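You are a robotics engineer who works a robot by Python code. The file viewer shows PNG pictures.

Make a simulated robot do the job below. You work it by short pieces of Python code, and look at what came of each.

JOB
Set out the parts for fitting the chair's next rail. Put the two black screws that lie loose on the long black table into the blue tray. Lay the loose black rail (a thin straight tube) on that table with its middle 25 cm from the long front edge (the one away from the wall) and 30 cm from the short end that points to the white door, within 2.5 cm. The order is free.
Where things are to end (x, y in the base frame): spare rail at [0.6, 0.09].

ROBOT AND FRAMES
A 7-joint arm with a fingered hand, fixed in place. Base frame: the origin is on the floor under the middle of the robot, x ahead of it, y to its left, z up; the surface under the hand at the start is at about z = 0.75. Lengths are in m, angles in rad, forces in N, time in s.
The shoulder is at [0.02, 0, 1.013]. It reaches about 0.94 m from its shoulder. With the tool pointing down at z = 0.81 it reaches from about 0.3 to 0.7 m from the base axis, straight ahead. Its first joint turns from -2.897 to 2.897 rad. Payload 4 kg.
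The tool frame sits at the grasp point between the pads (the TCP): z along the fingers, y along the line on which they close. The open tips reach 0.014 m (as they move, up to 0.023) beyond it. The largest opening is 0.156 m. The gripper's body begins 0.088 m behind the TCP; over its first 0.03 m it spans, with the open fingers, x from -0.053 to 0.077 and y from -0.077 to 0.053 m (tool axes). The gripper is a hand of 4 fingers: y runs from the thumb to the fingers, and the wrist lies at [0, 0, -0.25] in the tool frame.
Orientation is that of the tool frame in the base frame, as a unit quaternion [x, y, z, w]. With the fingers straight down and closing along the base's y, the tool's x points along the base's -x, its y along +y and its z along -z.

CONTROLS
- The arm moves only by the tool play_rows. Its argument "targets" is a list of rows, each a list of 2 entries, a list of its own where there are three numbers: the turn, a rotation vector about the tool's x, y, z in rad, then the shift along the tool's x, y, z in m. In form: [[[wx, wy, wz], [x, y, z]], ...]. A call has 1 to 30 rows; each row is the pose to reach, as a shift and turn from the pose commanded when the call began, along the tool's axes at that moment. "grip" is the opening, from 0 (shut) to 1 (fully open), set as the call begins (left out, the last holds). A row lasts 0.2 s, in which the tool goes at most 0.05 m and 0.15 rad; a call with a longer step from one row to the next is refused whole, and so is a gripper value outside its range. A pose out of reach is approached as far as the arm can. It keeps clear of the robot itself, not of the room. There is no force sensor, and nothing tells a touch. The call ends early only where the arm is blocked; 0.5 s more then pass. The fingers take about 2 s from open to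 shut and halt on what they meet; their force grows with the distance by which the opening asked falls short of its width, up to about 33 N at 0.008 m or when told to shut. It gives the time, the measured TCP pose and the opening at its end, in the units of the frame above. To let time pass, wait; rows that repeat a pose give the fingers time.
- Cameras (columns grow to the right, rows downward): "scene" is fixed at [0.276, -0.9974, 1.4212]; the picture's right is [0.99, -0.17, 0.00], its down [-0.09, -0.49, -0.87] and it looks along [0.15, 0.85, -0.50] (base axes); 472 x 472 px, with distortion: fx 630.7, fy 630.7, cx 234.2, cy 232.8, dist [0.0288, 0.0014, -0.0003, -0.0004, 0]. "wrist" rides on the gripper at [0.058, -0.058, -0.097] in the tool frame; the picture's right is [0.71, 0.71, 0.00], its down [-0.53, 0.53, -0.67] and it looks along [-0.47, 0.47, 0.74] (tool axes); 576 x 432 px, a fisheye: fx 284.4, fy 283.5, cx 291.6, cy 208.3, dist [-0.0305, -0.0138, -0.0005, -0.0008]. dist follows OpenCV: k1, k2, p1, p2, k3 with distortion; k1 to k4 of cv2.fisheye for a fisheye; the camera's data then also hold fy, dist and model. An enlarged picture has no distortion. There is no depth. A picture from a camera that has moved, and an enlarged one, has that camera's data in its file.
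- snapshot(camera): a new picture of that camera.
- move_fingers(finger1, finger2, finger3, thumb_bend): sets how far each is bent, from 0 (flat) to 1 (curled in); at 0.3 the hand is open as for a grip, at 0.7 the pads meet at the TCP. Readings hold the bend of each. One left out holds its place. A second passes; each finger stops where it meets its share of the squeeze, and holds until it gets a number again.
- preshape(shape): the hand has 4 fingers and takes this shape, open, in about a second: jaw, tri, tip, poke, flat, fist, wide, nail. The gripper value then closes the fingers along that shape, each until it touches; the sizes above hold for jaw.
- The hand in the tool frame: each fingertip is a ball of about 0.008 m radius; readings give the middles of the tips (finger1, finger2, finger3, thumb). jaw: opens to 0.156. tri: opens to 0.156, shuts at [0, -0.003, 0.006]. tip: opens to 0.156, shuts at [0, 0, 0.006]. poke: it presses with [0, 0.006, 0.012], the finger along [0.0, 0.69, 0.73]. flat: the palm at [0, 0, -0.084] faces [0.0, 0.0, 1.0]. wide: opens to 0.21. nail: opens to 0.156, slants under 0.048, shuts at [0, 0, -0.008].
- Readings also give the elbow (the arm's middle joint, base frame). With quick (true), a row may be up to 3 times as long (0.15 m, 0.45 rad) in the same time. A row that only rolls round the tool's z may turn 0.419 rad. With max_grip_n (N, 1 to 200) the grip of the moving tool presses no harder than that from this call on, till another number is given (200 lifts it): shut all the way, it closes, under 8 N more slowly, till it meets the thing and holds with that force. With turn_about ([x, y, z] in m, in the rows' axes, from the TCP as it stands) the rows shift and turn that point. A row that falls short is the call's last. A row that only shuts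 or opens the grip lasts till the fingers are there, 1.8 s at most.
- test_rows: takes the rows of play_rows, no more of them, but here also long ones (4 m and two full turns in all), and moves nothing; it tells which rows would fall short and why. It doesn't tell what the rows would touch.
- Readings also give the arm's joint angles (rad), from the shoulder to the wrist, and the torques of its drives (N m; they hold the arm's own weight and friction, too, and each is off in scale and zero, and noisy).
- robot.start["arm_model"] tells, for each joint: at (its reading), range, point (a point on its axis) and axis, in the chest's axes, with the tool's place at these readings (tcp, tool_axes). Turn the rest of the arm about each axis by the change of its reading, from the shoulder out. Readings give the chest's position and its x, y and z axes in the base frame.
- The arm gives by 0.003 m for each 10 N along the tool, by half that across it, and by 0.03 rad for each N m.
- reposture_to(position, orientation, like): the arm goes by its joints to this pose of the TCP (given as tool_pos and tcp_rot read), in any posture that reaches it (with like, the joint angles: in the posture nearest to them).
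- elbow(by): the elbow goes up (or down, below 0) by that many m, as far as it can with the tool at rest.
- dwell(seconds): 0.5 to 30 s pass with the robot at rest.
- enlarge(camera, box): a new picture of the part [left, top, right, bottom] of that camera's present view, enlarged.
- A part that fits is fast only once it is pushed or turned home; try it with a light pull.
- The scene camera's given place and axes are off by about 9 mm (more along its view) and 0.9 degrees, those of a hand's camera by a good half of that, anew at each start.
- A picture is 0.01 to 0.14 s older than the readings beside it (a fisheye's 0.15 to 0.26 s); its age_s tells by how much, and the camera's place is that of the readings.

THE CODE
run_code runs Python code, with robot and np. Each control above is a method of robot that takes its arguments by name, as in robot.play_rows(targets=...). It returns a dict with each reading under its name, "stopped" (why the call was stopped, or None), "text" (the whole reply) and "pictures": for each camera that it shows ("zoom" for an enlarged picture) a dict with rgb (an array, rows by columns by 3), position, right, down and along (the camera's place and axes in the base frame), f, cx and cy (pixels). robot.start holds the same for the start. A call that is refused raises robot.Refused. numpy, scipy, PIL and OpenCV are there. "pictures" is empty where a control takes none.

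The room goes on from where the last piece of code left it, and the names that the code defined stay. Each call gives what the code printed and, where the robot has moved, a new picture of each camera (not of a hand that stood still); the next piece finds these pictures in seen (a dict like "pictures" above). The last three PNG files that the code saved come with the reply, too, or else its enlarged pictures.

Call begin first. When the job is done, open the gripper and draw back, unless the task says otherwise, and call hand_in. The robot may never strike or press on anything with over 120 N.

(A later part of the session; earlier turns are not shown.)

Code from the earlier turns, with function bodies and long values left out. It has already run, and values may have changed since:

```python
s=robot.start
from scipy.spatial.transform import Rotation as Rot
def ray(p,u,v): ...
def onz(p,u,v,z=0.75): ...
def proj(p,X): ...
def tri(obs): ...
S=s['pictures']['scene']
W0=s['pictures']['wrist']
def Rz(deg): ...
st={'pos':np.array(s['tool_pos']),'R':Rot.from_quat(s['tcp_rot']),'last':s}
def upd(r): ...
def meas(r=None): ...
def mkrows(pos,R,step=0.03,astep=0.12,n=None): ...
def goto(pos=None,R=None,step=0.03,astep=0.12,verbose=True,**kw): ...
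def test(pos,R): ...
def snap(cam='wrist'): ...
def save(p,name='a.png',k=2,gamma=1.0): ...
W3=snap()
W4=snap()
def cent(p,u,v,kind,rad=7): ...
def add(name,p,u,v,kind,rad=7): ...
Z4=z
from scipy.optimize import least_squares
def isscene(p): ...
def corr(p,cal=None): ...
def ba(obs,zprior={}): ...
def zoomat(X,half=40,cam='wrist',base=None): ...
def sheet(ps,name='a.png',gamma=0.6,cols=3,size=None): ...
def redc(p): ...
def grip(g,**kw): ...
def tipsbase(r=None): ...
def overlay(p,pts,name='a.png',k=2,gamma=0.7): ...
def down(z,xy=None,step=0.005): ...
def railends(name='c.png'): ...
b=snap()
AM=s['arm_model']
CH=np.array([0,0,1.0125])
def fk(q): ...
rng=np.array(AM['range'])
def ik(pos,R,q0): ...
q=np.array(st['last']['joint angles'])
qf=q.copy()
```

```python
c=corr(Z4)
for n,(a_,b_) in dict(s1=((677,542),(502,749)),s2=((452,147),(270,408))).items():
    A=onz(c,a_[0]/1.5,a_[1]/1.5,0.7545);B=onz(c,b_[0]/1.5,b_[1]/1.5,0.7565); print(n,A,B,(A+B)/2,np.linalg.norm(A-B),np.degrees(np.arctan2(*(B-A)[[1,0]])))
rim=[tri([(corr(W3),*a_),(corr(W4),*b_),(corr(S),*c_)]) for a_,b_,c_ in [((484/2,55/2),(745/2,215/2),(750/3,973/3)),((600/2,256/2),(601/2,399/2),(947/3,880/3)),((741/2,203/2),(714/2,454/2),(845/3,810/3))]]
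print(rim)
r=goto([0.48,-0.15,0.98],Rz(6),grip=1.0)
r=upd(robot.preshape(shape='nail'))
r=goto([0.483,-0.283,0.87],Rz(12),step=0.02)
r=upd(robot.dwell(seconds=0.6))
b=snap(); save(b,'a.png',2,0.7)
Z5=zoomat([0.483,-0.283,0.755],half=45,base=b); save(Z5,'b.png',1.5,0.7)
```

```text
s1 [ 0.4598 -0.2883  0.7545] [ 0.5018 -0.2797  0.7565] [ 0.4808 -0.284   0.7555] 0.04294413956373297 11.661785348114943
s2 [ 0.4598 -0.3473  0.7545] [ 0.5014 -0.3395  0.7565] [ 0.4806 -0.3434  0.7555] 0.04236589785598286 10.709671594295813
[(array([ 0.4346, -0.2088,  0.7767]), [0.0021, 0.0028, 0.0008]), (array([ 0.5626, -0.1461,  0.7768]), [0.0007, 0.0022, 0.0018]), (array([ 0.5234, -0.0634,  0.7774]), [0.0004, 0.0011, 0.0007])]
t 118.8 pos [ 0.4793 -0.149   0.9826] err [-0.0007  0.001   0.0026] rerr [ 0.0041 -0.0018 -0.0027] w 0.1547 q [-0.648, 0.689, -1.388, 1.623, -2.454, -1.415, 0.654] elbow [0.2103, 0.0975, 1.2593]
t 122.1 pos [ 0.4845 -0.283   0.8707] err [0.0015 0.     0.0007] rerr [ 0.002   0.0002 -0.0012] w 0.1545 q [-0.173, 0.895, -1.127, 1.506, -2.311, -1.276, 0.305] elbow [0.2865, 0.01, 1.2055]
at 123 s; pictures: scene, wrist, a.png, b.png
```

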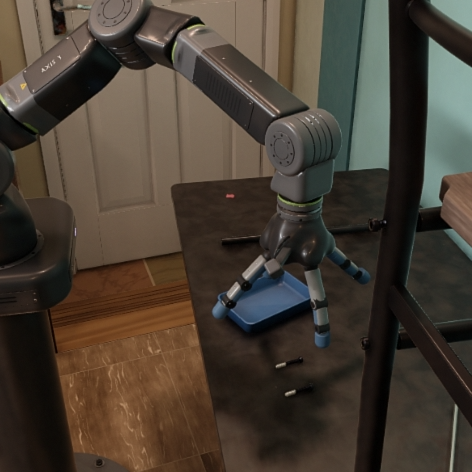

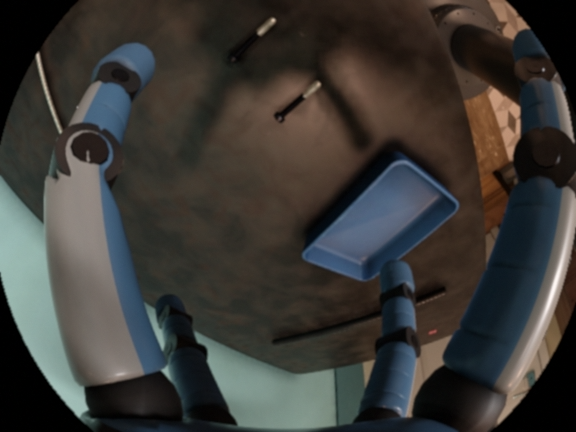

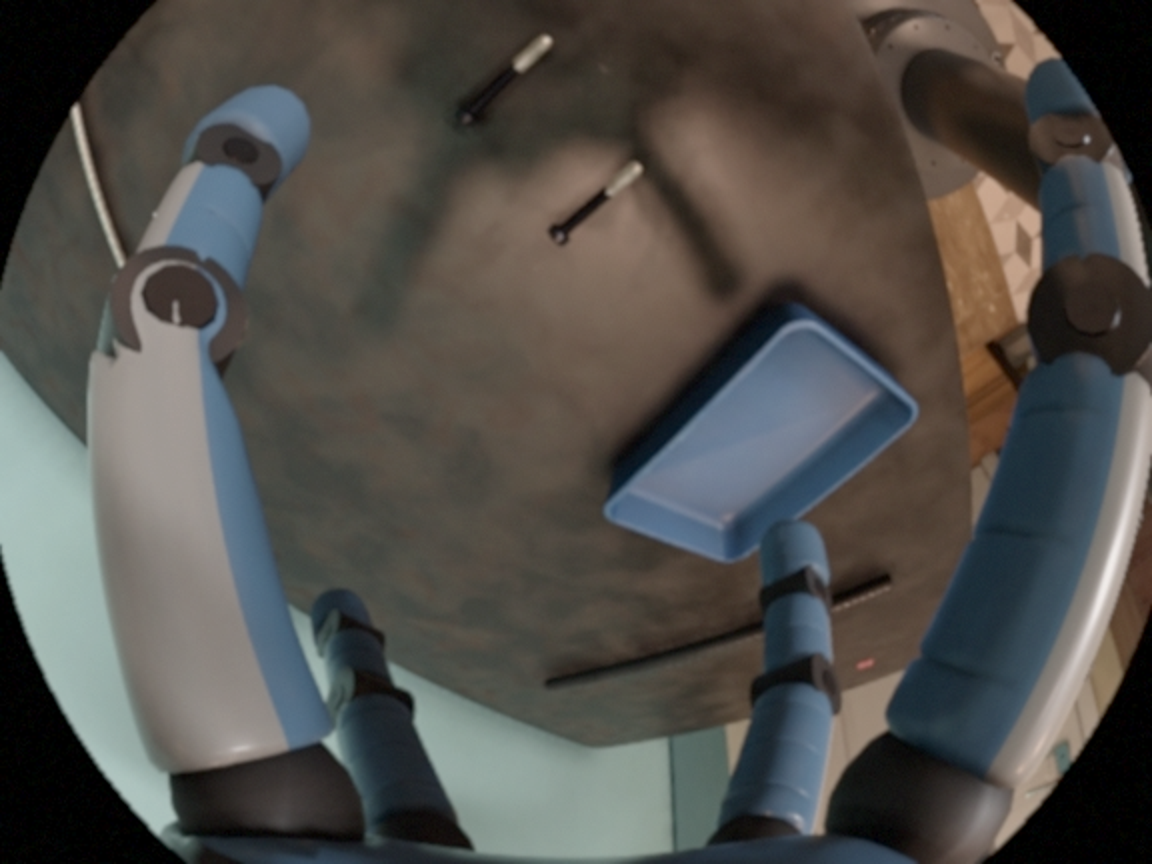

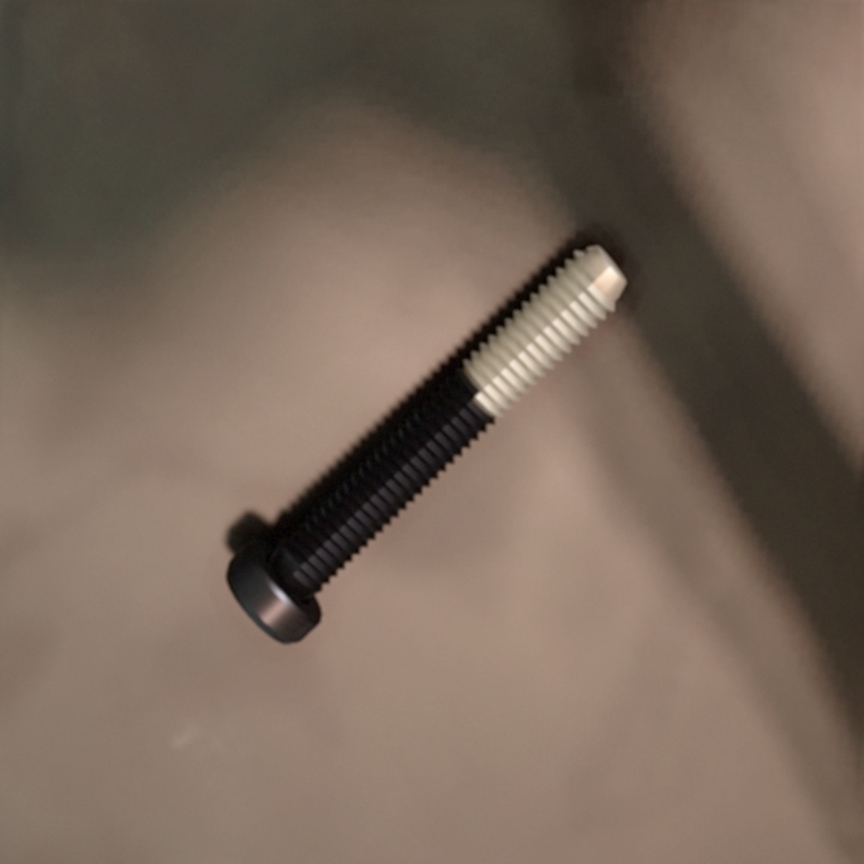

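```python
def screw(z,tip,head,k=1.5):
    c=corr(z); A=onz(c,tip[0]/k,tip[1]/k,0.7545);B=onz(c,head[0]/k,head[1]/k,0.7565)
    an=np.degrees(np.arctan2(*(B-A)[[1,0]])); g=A+(B-A)*0.56
    print(A,B,'grasp',g,'len',np.linalg.norm(A-B),'ang',an); return g,an
g1,an1=screw(Z5,(613,262),(262,600))
grip(0.11,max_grip_n=5)
goto([g1[0],g1[1],0.80],Rz(an1),step=0.015)
down(0.775,step=0.008)
print(st['last']['fingertips']); print(tipsbase())
b=snap(); overlay(b,list(tipsbase())+[g1])
Z6=zoomat(g1+[0,0,0.008],half=60,base=b); save(Z6,'b.png',1.5,0.7)
z=zoomat(g1+[0,0,0.01],half=40,cam='scene'); save(z,'c.png',1.5,0.7)
```

```text
[ 0.4607 -0.2896  0.7545] [ 0.5025 -0.2819  0.7565] grasp [ 0.4841 -0.2853  0.7556] len 0.04246548450456193 ang 10.459651202163288
g 0.11 w 0.0171 bend [0.04, 0.72, 0.02, 0.59] tips [[0.1143, -0.0008, -0.0111], [0.0001, 0.0153, -0.0083], [-0.1132, -0.0006, -0.0094], [0.0002, -0.0178, -0.0077]] None
t 127.4 pos [ 0.4833 -0.2856  0.8003] err [-0.0008 -0.0003  0.0003] rerr [-0.0024  0.0038  0.0017] w 0.0177 q [-0.145, 0.99, -1.051, 1.552, -2.232, -1.154, 0.286] elbow [0.3037, 0.0082, 1.1757]
cmd 0.775 pos [0.4836, -0.2862, 0.7747] tq [-0.77, -18.45, -9.44, -4.97, -0.18, -0.04, -0.07] tipz [0.7863 0.7829 0.783  0.7825] w 0.0177
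[[0.1143, -0.0008, -0.0111], [0.0001, 0.0153, -0.0083], [-0.1124, 0.0002, -0.0088], [0.0002, -0.0178, -0.0077]]
[[ 0.3714 -0.3079  0.7863]
 [ 0.4807 -0.2711  0.7829]
 [ 0.5941 -0.2654  0.783 ]
 [ 0.4867 -0.3037  0.7825]]
at 129 s; pictures: scene, wrist, a.png, b.png, c.png
```

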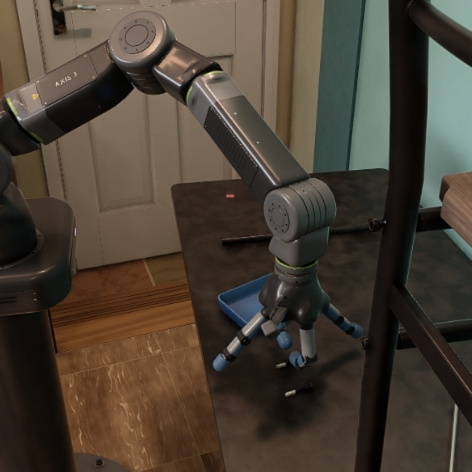

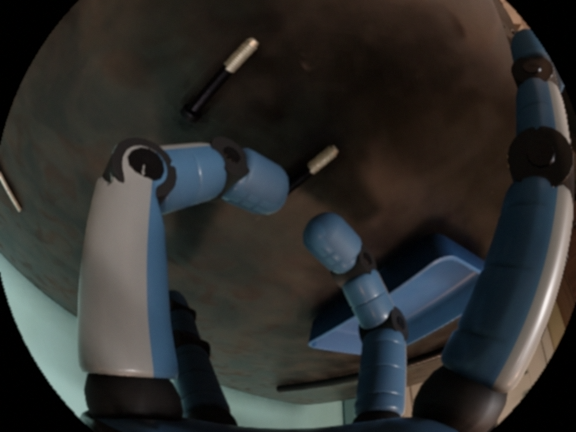

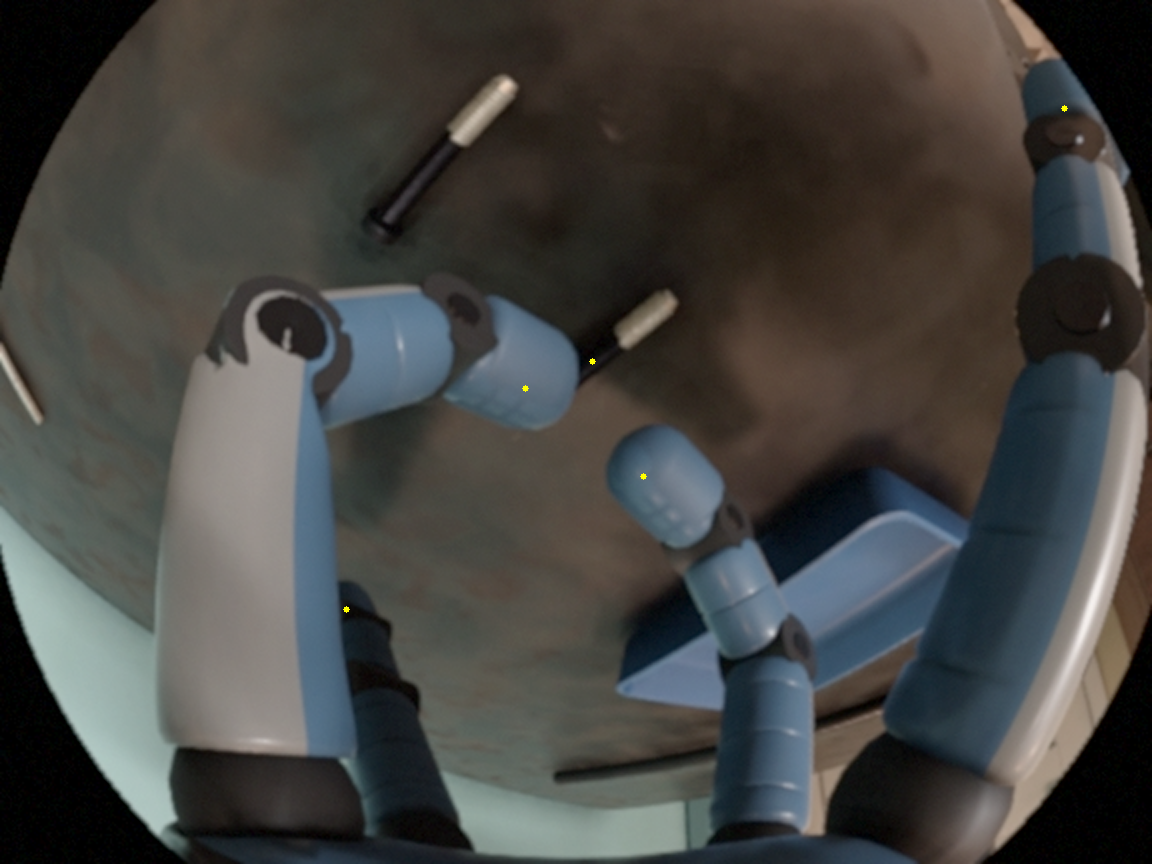

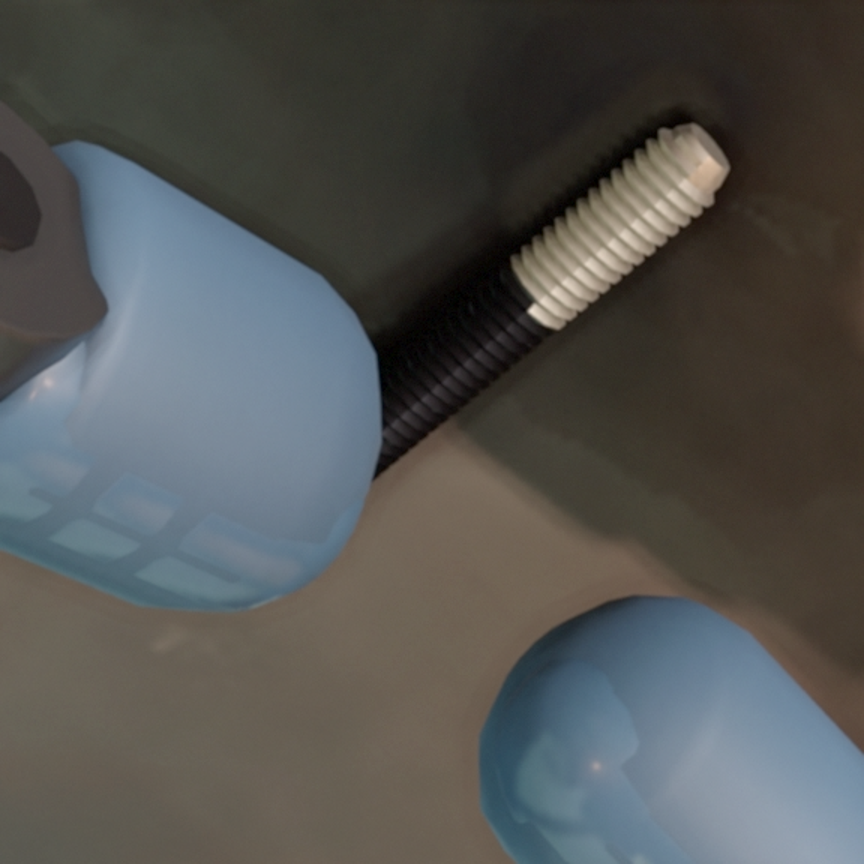

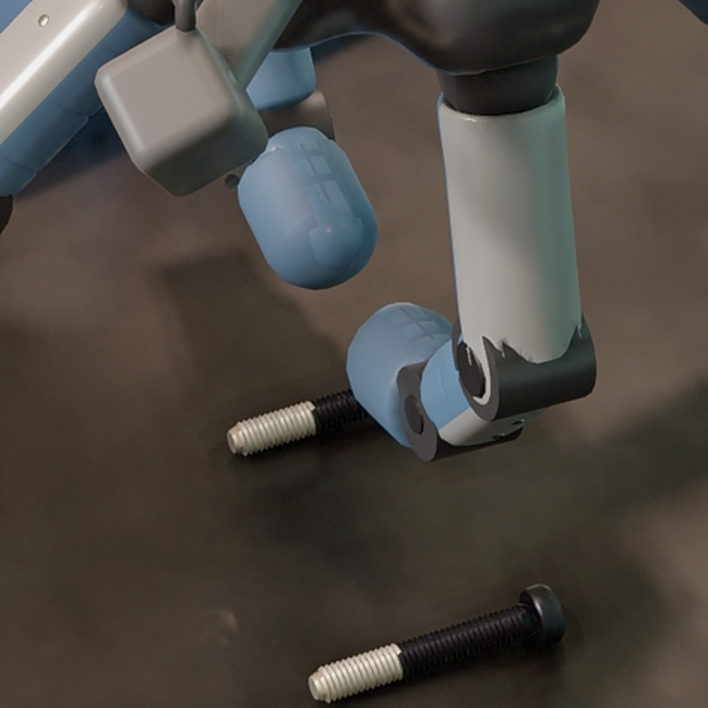

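```python
def intool(z,uv,h,k=1.5):
    X=onz(corr(z),uv[0]/k,uv[1]/k,h)
    # tool pose implied by the camera data
    A=np.array([z['right'],z['down'],z['along']]).T
    Rt=A@CAMR.T; pt=np.array(z['position'])-Rt@CAMP
    return X,Rt.T@(X-pt)
p0,R0=meas(s); A=np.array([W0['right'],W0['down'],W0['along']]).T
CAMR=np.array([[0.7071,0.7071,0],[-0.526,0.526,-0.668],[-0.4725,0.4725,0.744]]).T; CAMP=np.array([0.058,-0.058,-0.097])
print(R0.inv().as_matrix()@A,R0.inv().apply(W0['position']-p0))
print(intool(Z6,(708,152),0.7545),intool(Z6,(535,298),0.755),intool(Z6,(385,432),0.7555))
down(0.764,step=0.004); down(0.7565,step=0.003)
print(tipsbase())
b=snap(); Z6=zoomat(g1+[0,0,0.002],half=60,base=b); save(Z6,'b.png',1.5,0.7)
z=zoomat(g1+[0,0,0.01],half=40,cam='scene'); save(z,'c.png',1.5,0.7)
```

```text
[[ 0.7061 -0.5282 -0.4718]
 [ 0.7081  0.5277  0.4691]
 [ 0.0012 -0.6653  0.7465]] [ 0.0578 -0.0576 -0.0968]
(array([ 0.4605, -0.2892,  0.7545]), array([0.0223, 0.0003, 0.0203])) (array([ 0.4751, -0.2862,  0.755 ]), array([0.0074, 0.0006, 0.0197])) (array([ 0.4895, -0.2828,  0.7555]), array([-0.0073,  0.0013,  0.0192]))
cmd 0.764 pos [0.4832, -0.2846, 0.7636] tq [-0.61, -18.58, -9.45, -4.89, -0.17, -0.05, -0.08] tipz [0.7752 0.7718 0.7719 0.7714] w 0.0177
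cmd 0.7565 pos [0.4838, -0.2855, 0.7554] tq [-0.27, -18.64, -9.22, -4.92, -0.12, -0.02, -0.11] tipz [0.767  0.7636 0.7637 0.7632] w 0.0177
[[ 0.3716 -0.3072  0.767 ]
 [ 0.4809 -0.2704  0.7636]
 [ 0.5943 -0.2647  0.7637]
 [ 0.4869 -0.303   0.7632]]
at 132 s; pictures: scene, wrist, b.png, c.png
```

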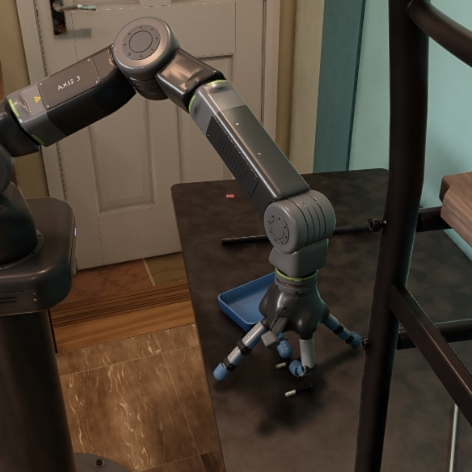

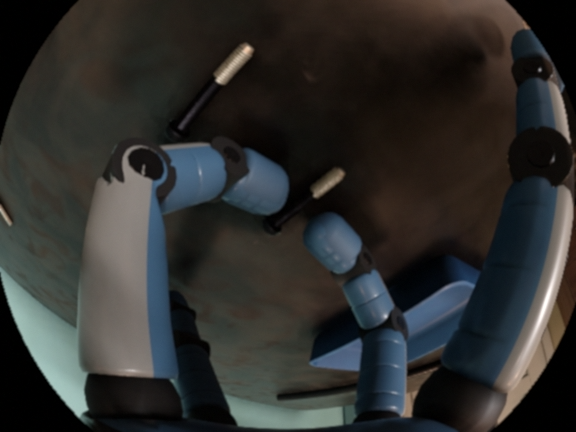

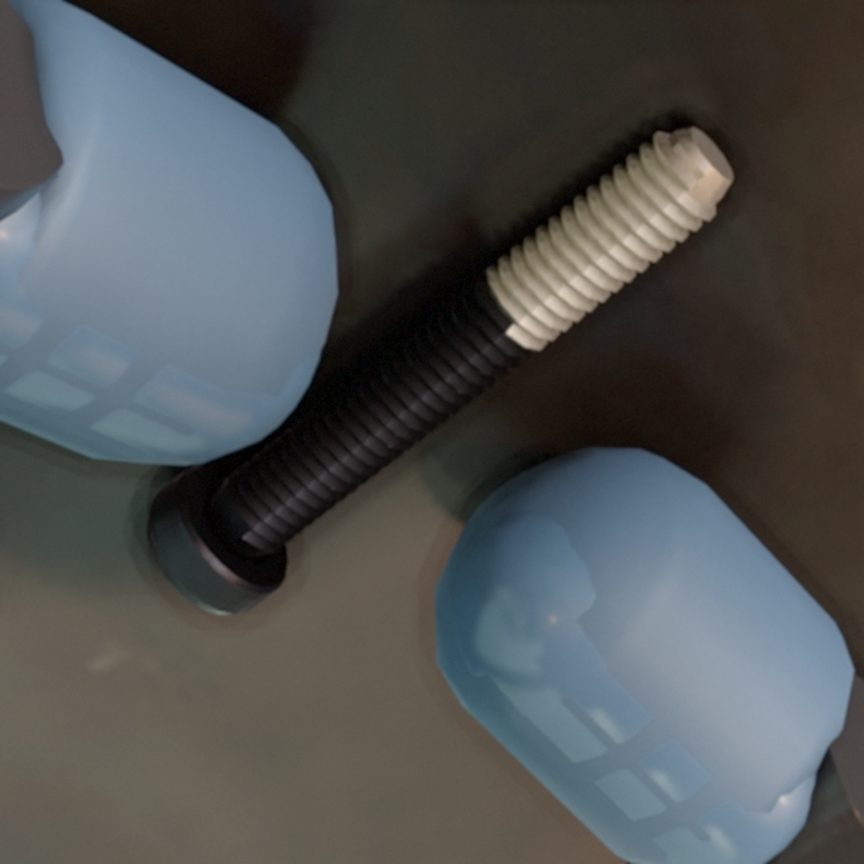

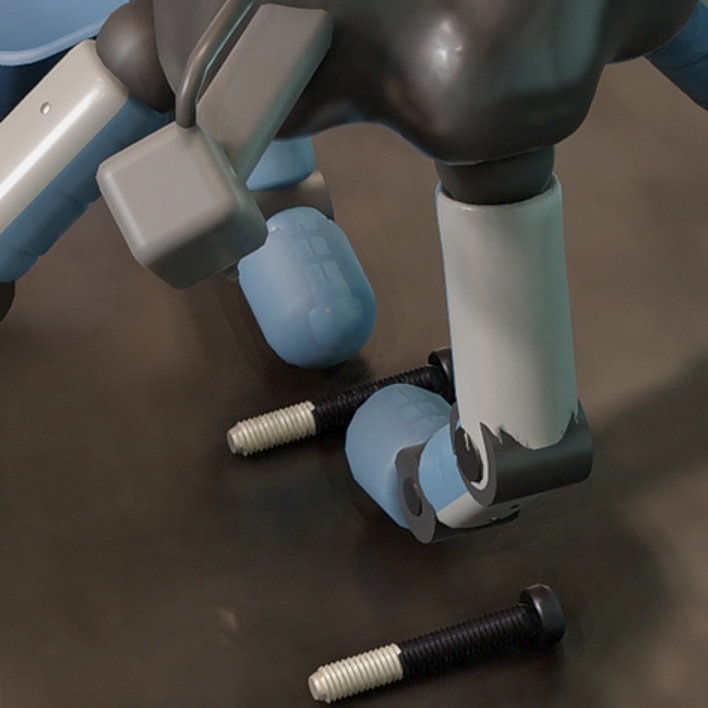

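```python
print(intool(Z6,(711,160),0.7545),intool(Z6,(200,555),0.7565))
t0=st['last']['joint torques'][1]
for z in (0.7545,0.753,0.7515,0.750,0.7485,0.747):
    r=down(z)
    if r['joint torques'][1]>t0+1.0: print('touch'); break
r=grip(0.0,max_grip_n=5)
r=upd(robot.dwell(seconds=0.5)); print(r['width'],r['fingertips'],r['joint torques'],r['tool_pos'])
b=snap(); Z7=zoomat(g1+[0,0,0.002],half=60,base=b)
z=zoomat(g1+[0,0,0.01],half=40,cam='scene'); sheet([Z7,z],gamma=0.7)
```

```text
(array([ 0.4617, -0.2914,  0.7545]), array([ 0.0235, -0.0005,  0.0013])) (array([ 0.5025, -0.2839,  0.7565]), array([-0.018 , -0.0005, -0.0009]))
cmd 0.7545 pos [0.4843, -0.2861, 0.755] tq [-0.28, -18.62, -9.31, -4.68, -0.1, 0.05, -0.11] tipz [0.7666 0.7632 0.7633 0.7628] w 0.0177
cmd 0.753 pos [0.4844, -0.2845, 0.7516] tq [-0.14, -18.49, -9.3, -4.63, -0.08, 0.0, -0.11] tipz [0.7632 0.7598 0.7599 0.7594] w 0.0177
cmd 0.7515 pos [0.4832, -0.285, 0.7499] tq [-0.42, -18.34, -9.17, -4.59, -0.16, 0.0, -0.12] tipz [0.7615 0.7582 0.7582 0.7576] w 0.0177
cmd 0.75 pos [0.4839, -0.2857, 0.75] tq [-0.43, -18.03, -8.79, -4.26, -0.09, -0.08, -0.06] tipz [0.7616 0.7582 0.7583 0.7584] w 0.0177
cmd 0.7485 pos [0.4841, -0.2858, 0.7499] tq [0.16, -17.19, -8.33, -3.76, -0.18, 0.33, -0.11] tipz [0.7613 0.7581 0.7584 0.7583] w 0.0175
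touch
g 0.0 w 0.0015 bend [0.04, 0.74, 0.02, 0.64] tips [[0.1143, -0.0008, -0.0111], [0.0004, 0.0092, -0.0077], [-0.1139, -0.0006, -0.0114], [-0.0004, -0.0081, -0.0084]] None
0.0032 [[0.1089, 0.0003, -0.0071], [0.0002, 0.008, -0.0089], [-0.1104, 0.0004, -0.0079], [-0.0009, -0.0086, -0.0096]] [-0.53, -17.2, -8.36, -3.43, -0.22, -0.06, -0.04] [0.4841, -0.2862, 0.7496]
tile 576 576
at 139 s; pictures: scene, wrist, a.png
```

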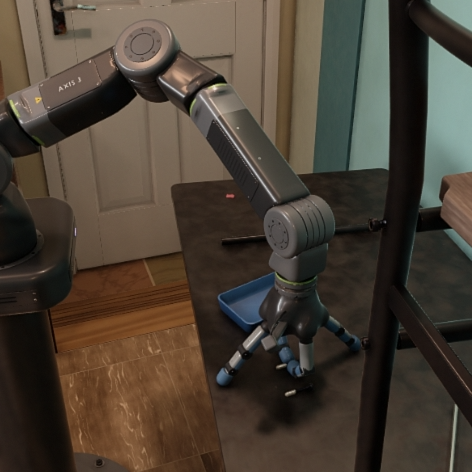

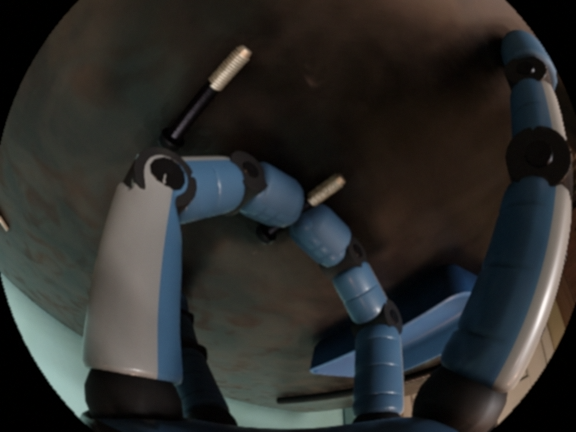

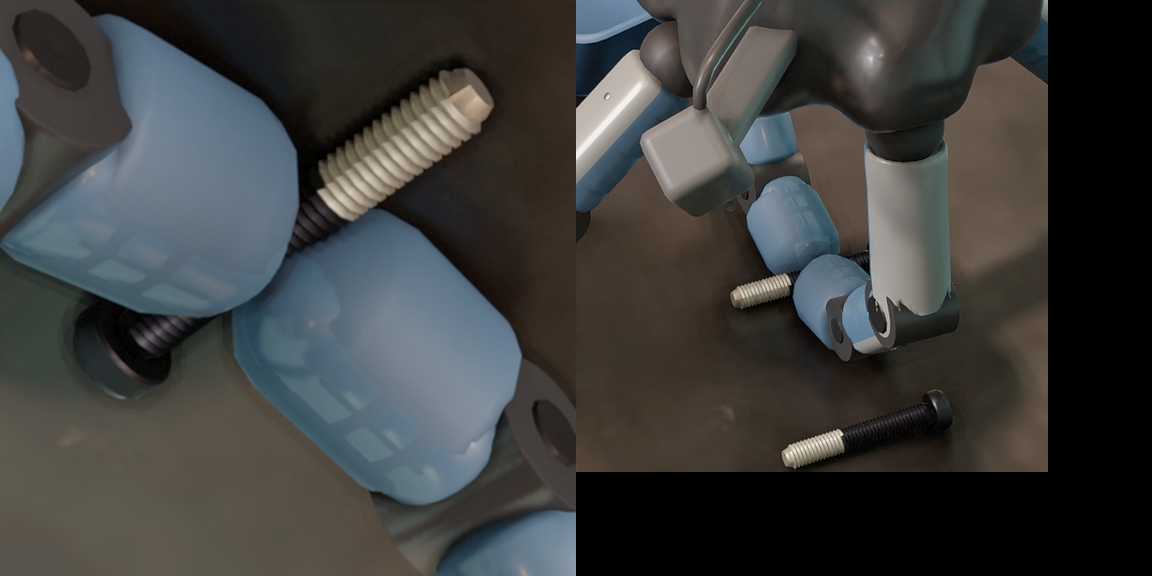

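```python
down(0.760,step=0.006)
print(st['last']['fingertips'])
b=snap(); Z7=zoomat(st['pos']+[0,0,0.004],half=60,base=b)
z=zoomat(g1+[0,0,0.01],half=40,cam='scene'); sheet([Z7,z],gamma=0.7)
```

```text
cmd 0.76 pos [0.4836, -0.2849, 0.7588] tq [-0.32, -18.58, -8.78, -4.65, -0.1, 0.04, -0.04] tipz [0.761  0.7669 0.7579 0.7661] w 0.0014
[[0.1029, 0.0, -0.0022], [0.0004, 0.0086, -0.0081], [-0.0993, 0.0003, 0.0009], [0.0003, -0.0077, -0.0073]]
tile 576 576
at 141 s; pictures: scene, wrist, a.png
```

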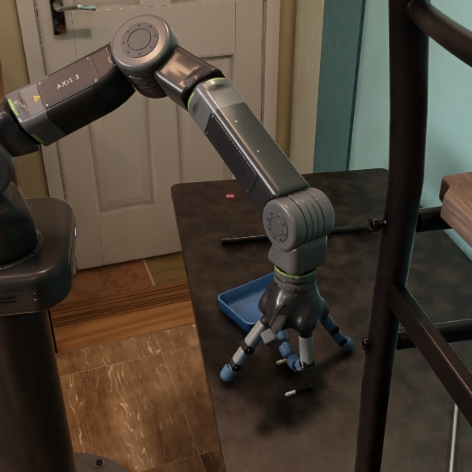

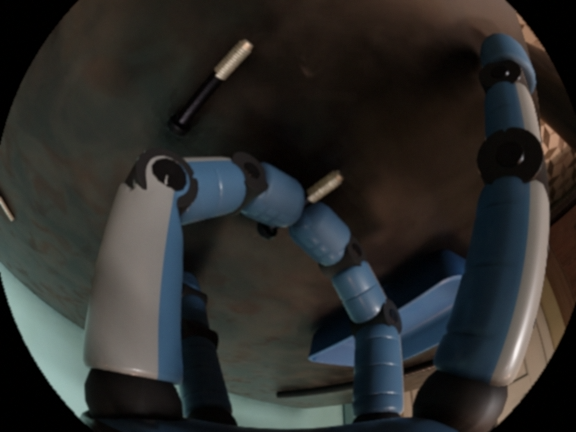

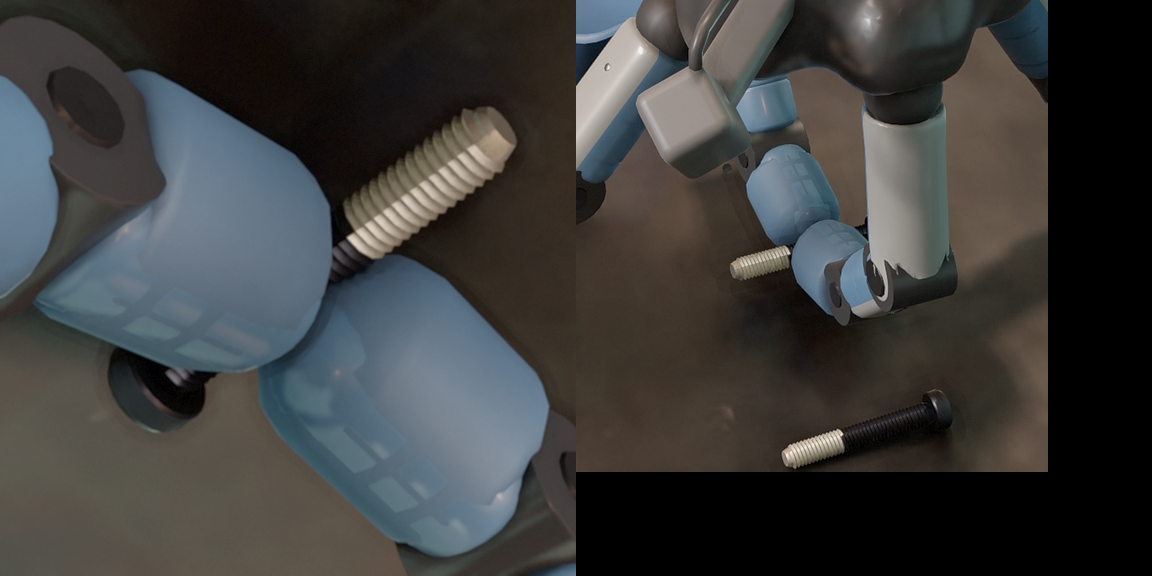

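```python
for i in range(3):
    r=upd(robot.dwell(seconds=0.7)); print(r['width'],r['bend'],r['fingertips'])
down(0.775,step=0.006)
for i in range(3):
    r=upd(robot.dwell(seconds=0.7)); print(r['width'],r['bend'],r['fingertips'])
b=snap(); Z7=zoomat(st['pos']+[0,0,0.004],half=60,base=b)
z=zoomat(g1+[0,0,0.01],half=40,cam='scene'); sheet([Z7,z],gamma=0.7)
```

```text
0.0014 [0.14, 0.75, 0.17, 0.64] [[0.1029, 0.0, -0.0022], [0.0004, 0.0086, -0.0081], [-0.0993, 0.0003, 0.0009], [0.0003, -0.0077, -0.0073]]
0.0014 [0.14, 0.75, 0.17, 0.64] [[0.1029, 0.0, -0.0022], [0.0004, 0.0086, -0.0081], [-0.0993, 0.0003, 0.0009], [0.0003, -0.0077, -0.0073]]
0.0014 [0.14, 0.75, 0.17, 0.64] [[0.1029, 0.0, -0.0022], [0.0004, 0.0086, -0.0081], [-0.0993, 0.0003, 0.0009], [0.0003, -0.0077, -0.0073]]
cmd 0.775 pos [0.4835, -0.285, 0.7751] tq [0.08, -17.71, -9.52, -5.0, -0.15, -0.02, -0.07] tipz [0.7773 0.7832 0.7742 0.7824] w 0.0014
0.0014 [0.14, 0.75, 0.17, 0.64] [[0.1029, 0.0, -0.0022], [0.0004, 0.0086, -0.0081], [-0.0993, 0.0003, 0.0009], [0.0003, -0.0077, -0.0073]]
0.0014 [0.14, 0.75, 0.17, 0.64] [[0.1029, 0.0, -0.0022], [0.0004, 0.0086, -0.0081], [-0.0993, 0.0003, 0.0009], [0.0003, -0.0077, -0.0073]]
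0.0014 [0.14, 0.75, 0.17, 0.64] [[0.1029, 0.0, -0.0022], [0.0004, 0.0086, -0.0081], [-0.0993, 0.0003, 0.0009], [0.0003, -0.0077, -0.0073]]
tile 576 576
at 147 s; pictures: scene, wrist, a.png
```

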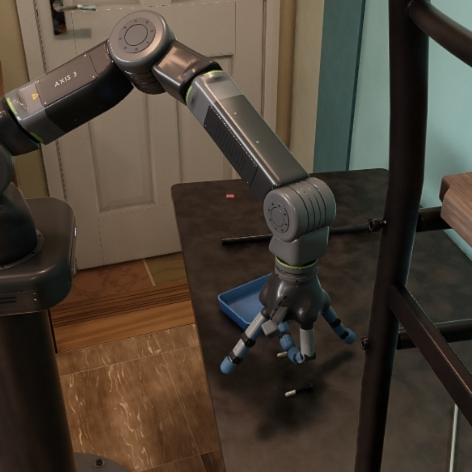

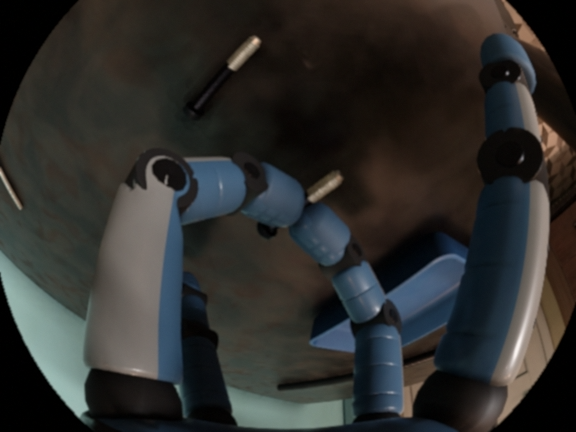

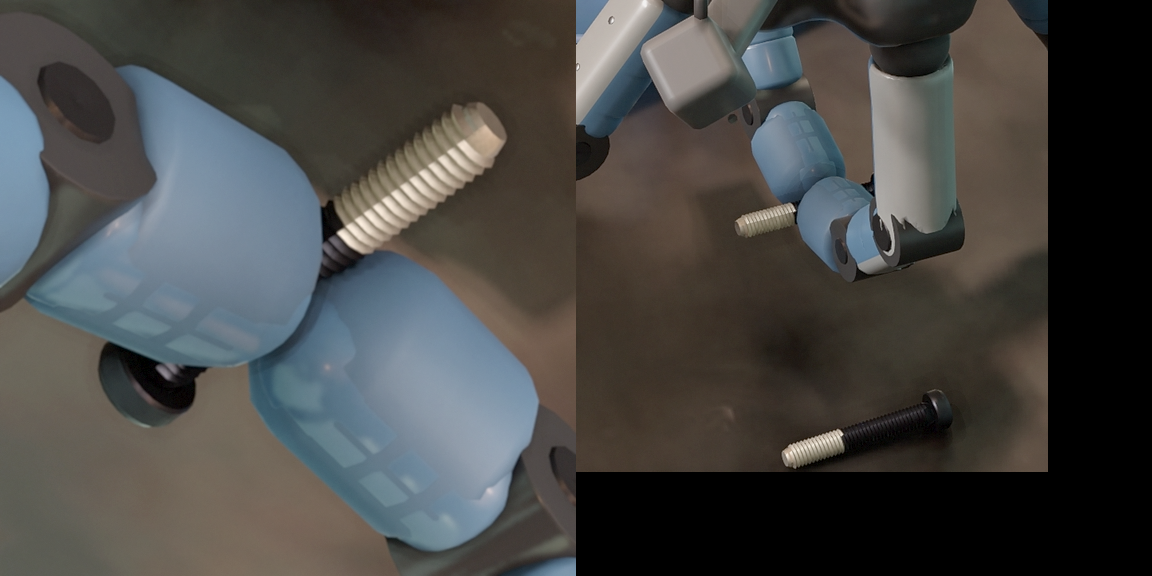

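```python
TC=np.array([0.479,-0.136]); TL=np.array([np.cos(np.radians(26)),np.sin(np.radians(26))])
goto([st['pos'][0],st['pos'][1],0.805],step=0.008)
d1=TC+0.016*TL
goto([d1[0],d1[1],0.805],Rz(-64),step=0.012,astep=0.08)
r=upd(robot.dwell(seconds=0.6)); print(r['width'],tipsbase())
b=snap(); save(b,'a.png',2,0.7)
z=zoomat([TC[0],TC[1],0.79],half=75,cam='scene'); save(z,'b.png',2,0.7)
```

```text
t 148.3 pos [ 0.4851 -0.2857  0.806 ] err [ 0.001  -0.0004  0.001 ] rerr [-0.004  -0.0004 -0.0003] w 0.0013 q [-0.145, 0.981, -1.056, 1.548, -2.234, -1.161, 0.286] elbow [0.3043, 0.0118, 1.1756]
t 152.2 pos [ 0.494  -0.1297  0.8044] err [ 0.0006 -0.0007 -0.0006] rerr [-0.0021 -0.0034  0.0015] w 0.0013 q [-0.632, 1.04, -1.272, 1.787, -2.059, -1.204, 1.707] elbow [0.2749, 0.1393, 1.167]
0.0013 [[ 0.4486 -0.0373  0.8062]
 [ 0.5014 -0.1255  0.8124]
 [ 0.5378 -0.2188  0.8037]
 [ 0.4868 -0.1328  0.8116]]
at 153 s; pictures: scene, wrist, a.png, b.png
```

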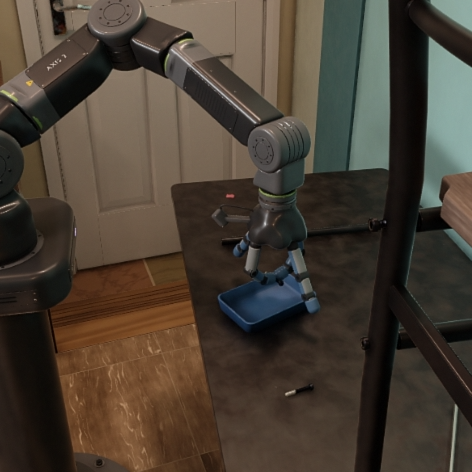

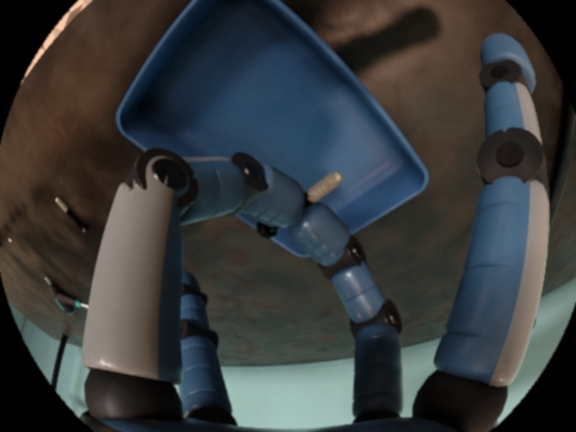

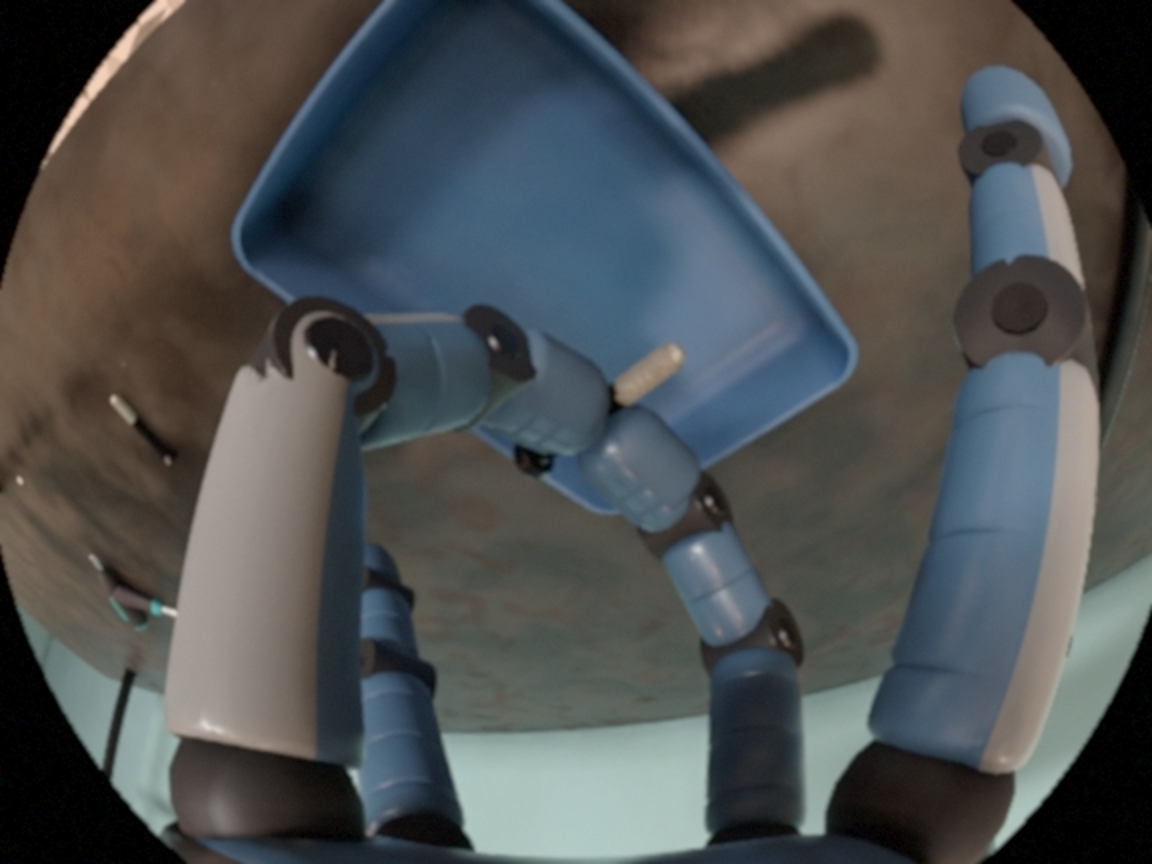

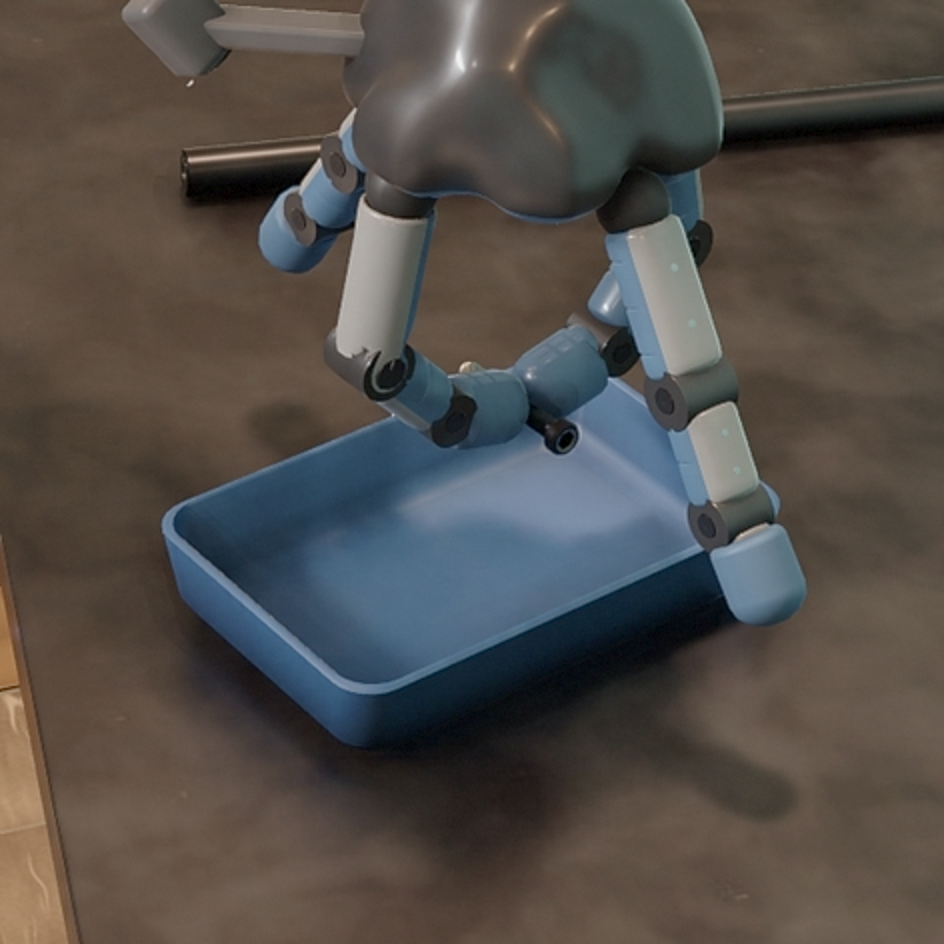

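```python
for uv in [(232,238),(607,516),(858,358)]:
    X=onz(corr(b),uv[0]/2,uv[1]/2,0.777); print(X,(X[:2]-TC)@TL,(X[:2]-TC)@[-TL[1],TL[0]])
down(0.78,step=0.006); t0=st['last']['joint torques'][1]
for z in (0.768,0.762,0.760,0.7585):
    r=down(z,step=0.004)
    if r['joint torques'][1]>t0+0.9: print('touch'); break
b=snap(); save(b,'a.png',2,0.7)
z=zoomat([TC[0],TC[1],0.78],half=65,cam='scene'); save(z,'b.png',2,0.7)
```

```text
[ 0.4317 -0.2057  0.777 ] -0.0730280169827413 -0.041891301339854456
[ 0.5628 -0.1485  0.777 ] 0.0698568499803981 -0.0479474908756571
[ 0.5206 -0.0631  0.777 ] 0.069322311770342 0.047259650284808545
cmd 0.78 pos [0.4947, -0.1305, 0.7802] tq [-0.62, -16.0, -10.78, -3.7, -0.18, 0.03, -0.04] tipz [0.7821 0.7883 0.7796 0.7886] w 0.0003
cmd 0.768 pos [0.4937, -0.1301, 0.7681] tq [-0.54, -15.81, -10.54, -3.59, -0.13, -0.05, -0.04] tipz [0.77   0.776  0.7675 0.7765] w 0.0002
cmd 0.762 pos [0.4943, -0.1304, 0.7615] tq [-0.16, -16.04, -10.41, -3.33, -0.13, -0.01, -0.05] tipz [0.7634 0.7694 0.7609 0.7699] w 0.0002
cmd 0.76 pos [0.4928, -0.1276, 0.7601] tq [-0.24, -16.23, -10.4, -3.52, -0.12, -0.11, -0.06] tipz [0.762  0.768  0.7595 0.7685] w 0.0002
cmd 0.7585 pos [0.4938, -0.1293, 0.7573] tq [-0.28, -15.85, -10.15, -3.45, -0.08, -0.06, -0.1] tipz [0.759  0.7652 0.7568 0.7657] w 0.0002
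at 161 s; pictures: scene, wrist, a.png, b.png
```

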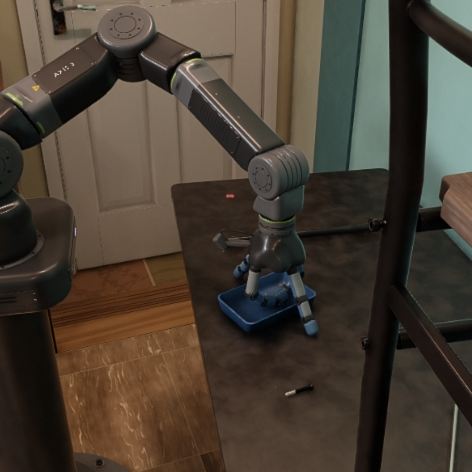

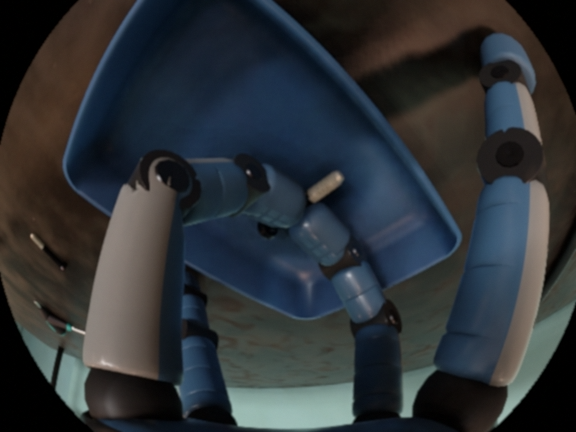

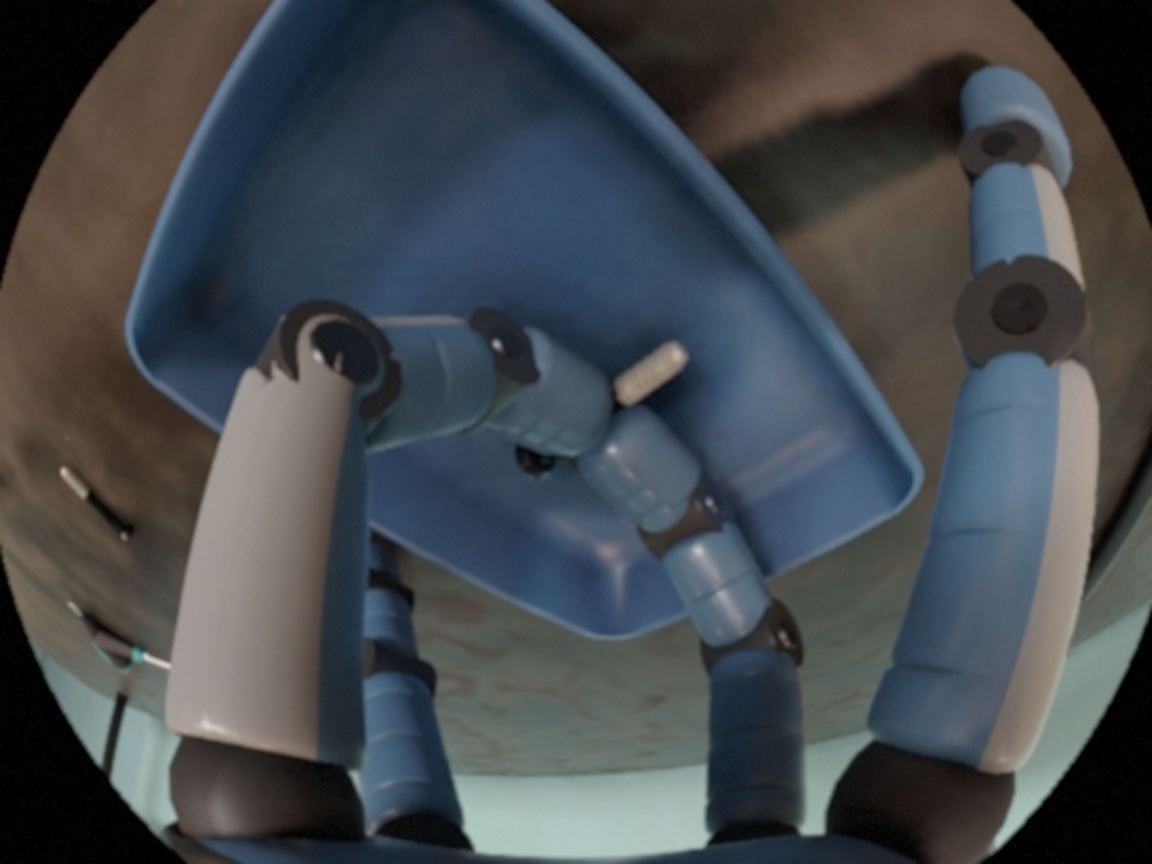

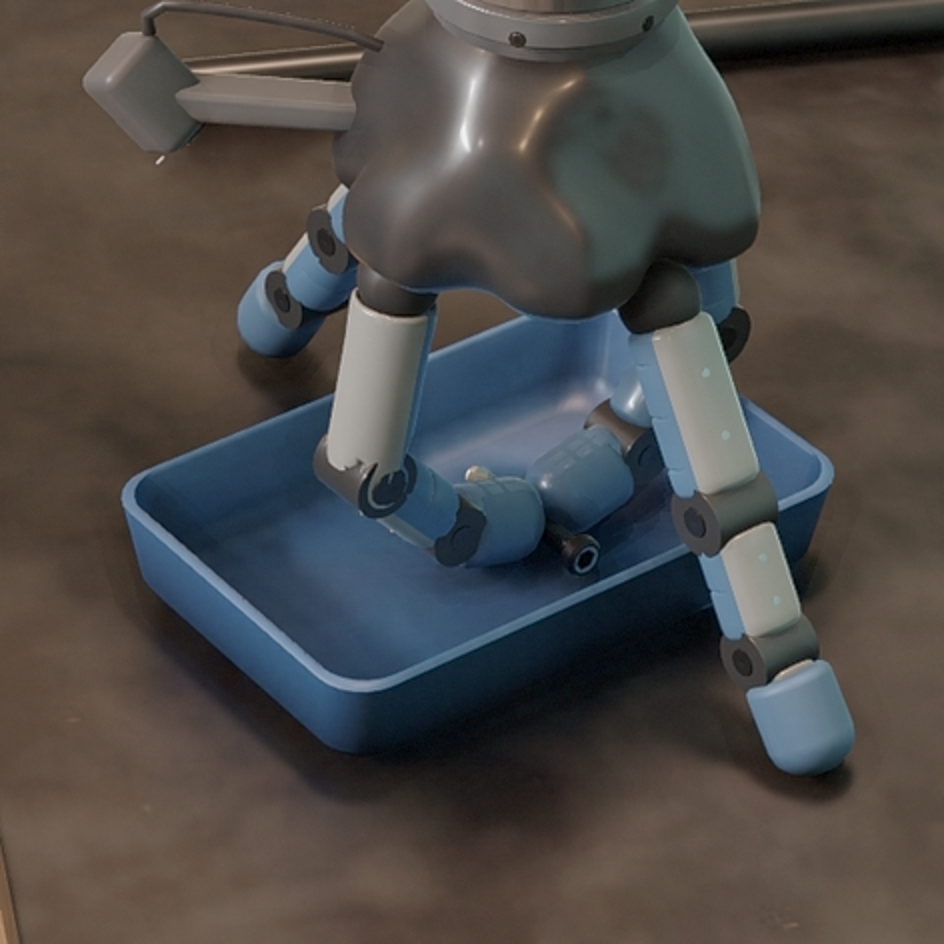

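```python
grip(0.1); robot.dwell(seconds=0.7)
p1=snap()
goto([st['pos'][0],st['pos'][1],0.83],step=0.008)
robot.dwell(seconds=0.5); p2=snap()
sheet([p1,p2],'c.png',gamma=0.7)
goto([0.484,-0.344,0.85],Rz(11),step=0.02)
r=upd(robot.dwell(seconds=0.6))
b=snap(); Z8=zoomat([0.482,-0.344,0.755],half=45,base=b); save(Z8,'b.png',1.5,0.7)
```

```text
g 0.1 w 0.0158 bend [0.05, 0.72, 0.07, 0.6] tips [[0.1142, 0.001, -0.0111], [0.0001, 0.016, -0.0076], [-0.1115, 0.0005, -0.0077], [0.0005, -0.015, -0.0086]] None
t 165.8 pos [ 0.4942 -0.129   0.8293] err [ 0.0008 -0.     -0.0007] rerr [-0.0021 -0.0034  0.0015] w 0.0158 q [-0.648, 1.005, -1.311, 1.773, -2.103, -1.241, 1.728] elbow [0.2672, 0.1383, 1.1831]
tile 576 432
t 169.2 pos [ 0.484  -0.3439  0.8491] err [ 0.      0.0001 -0.0009] rerr [-0.0002  0.002   0.0004] w 0.0158 q [0.023, 0.979, -1.049, 1.356, -2.293, -1.281, 0.272] elbow [0.2985, -0.0369, 1.1816]
at 170 s; pictures: scene, wrist, c.png, b.png
```

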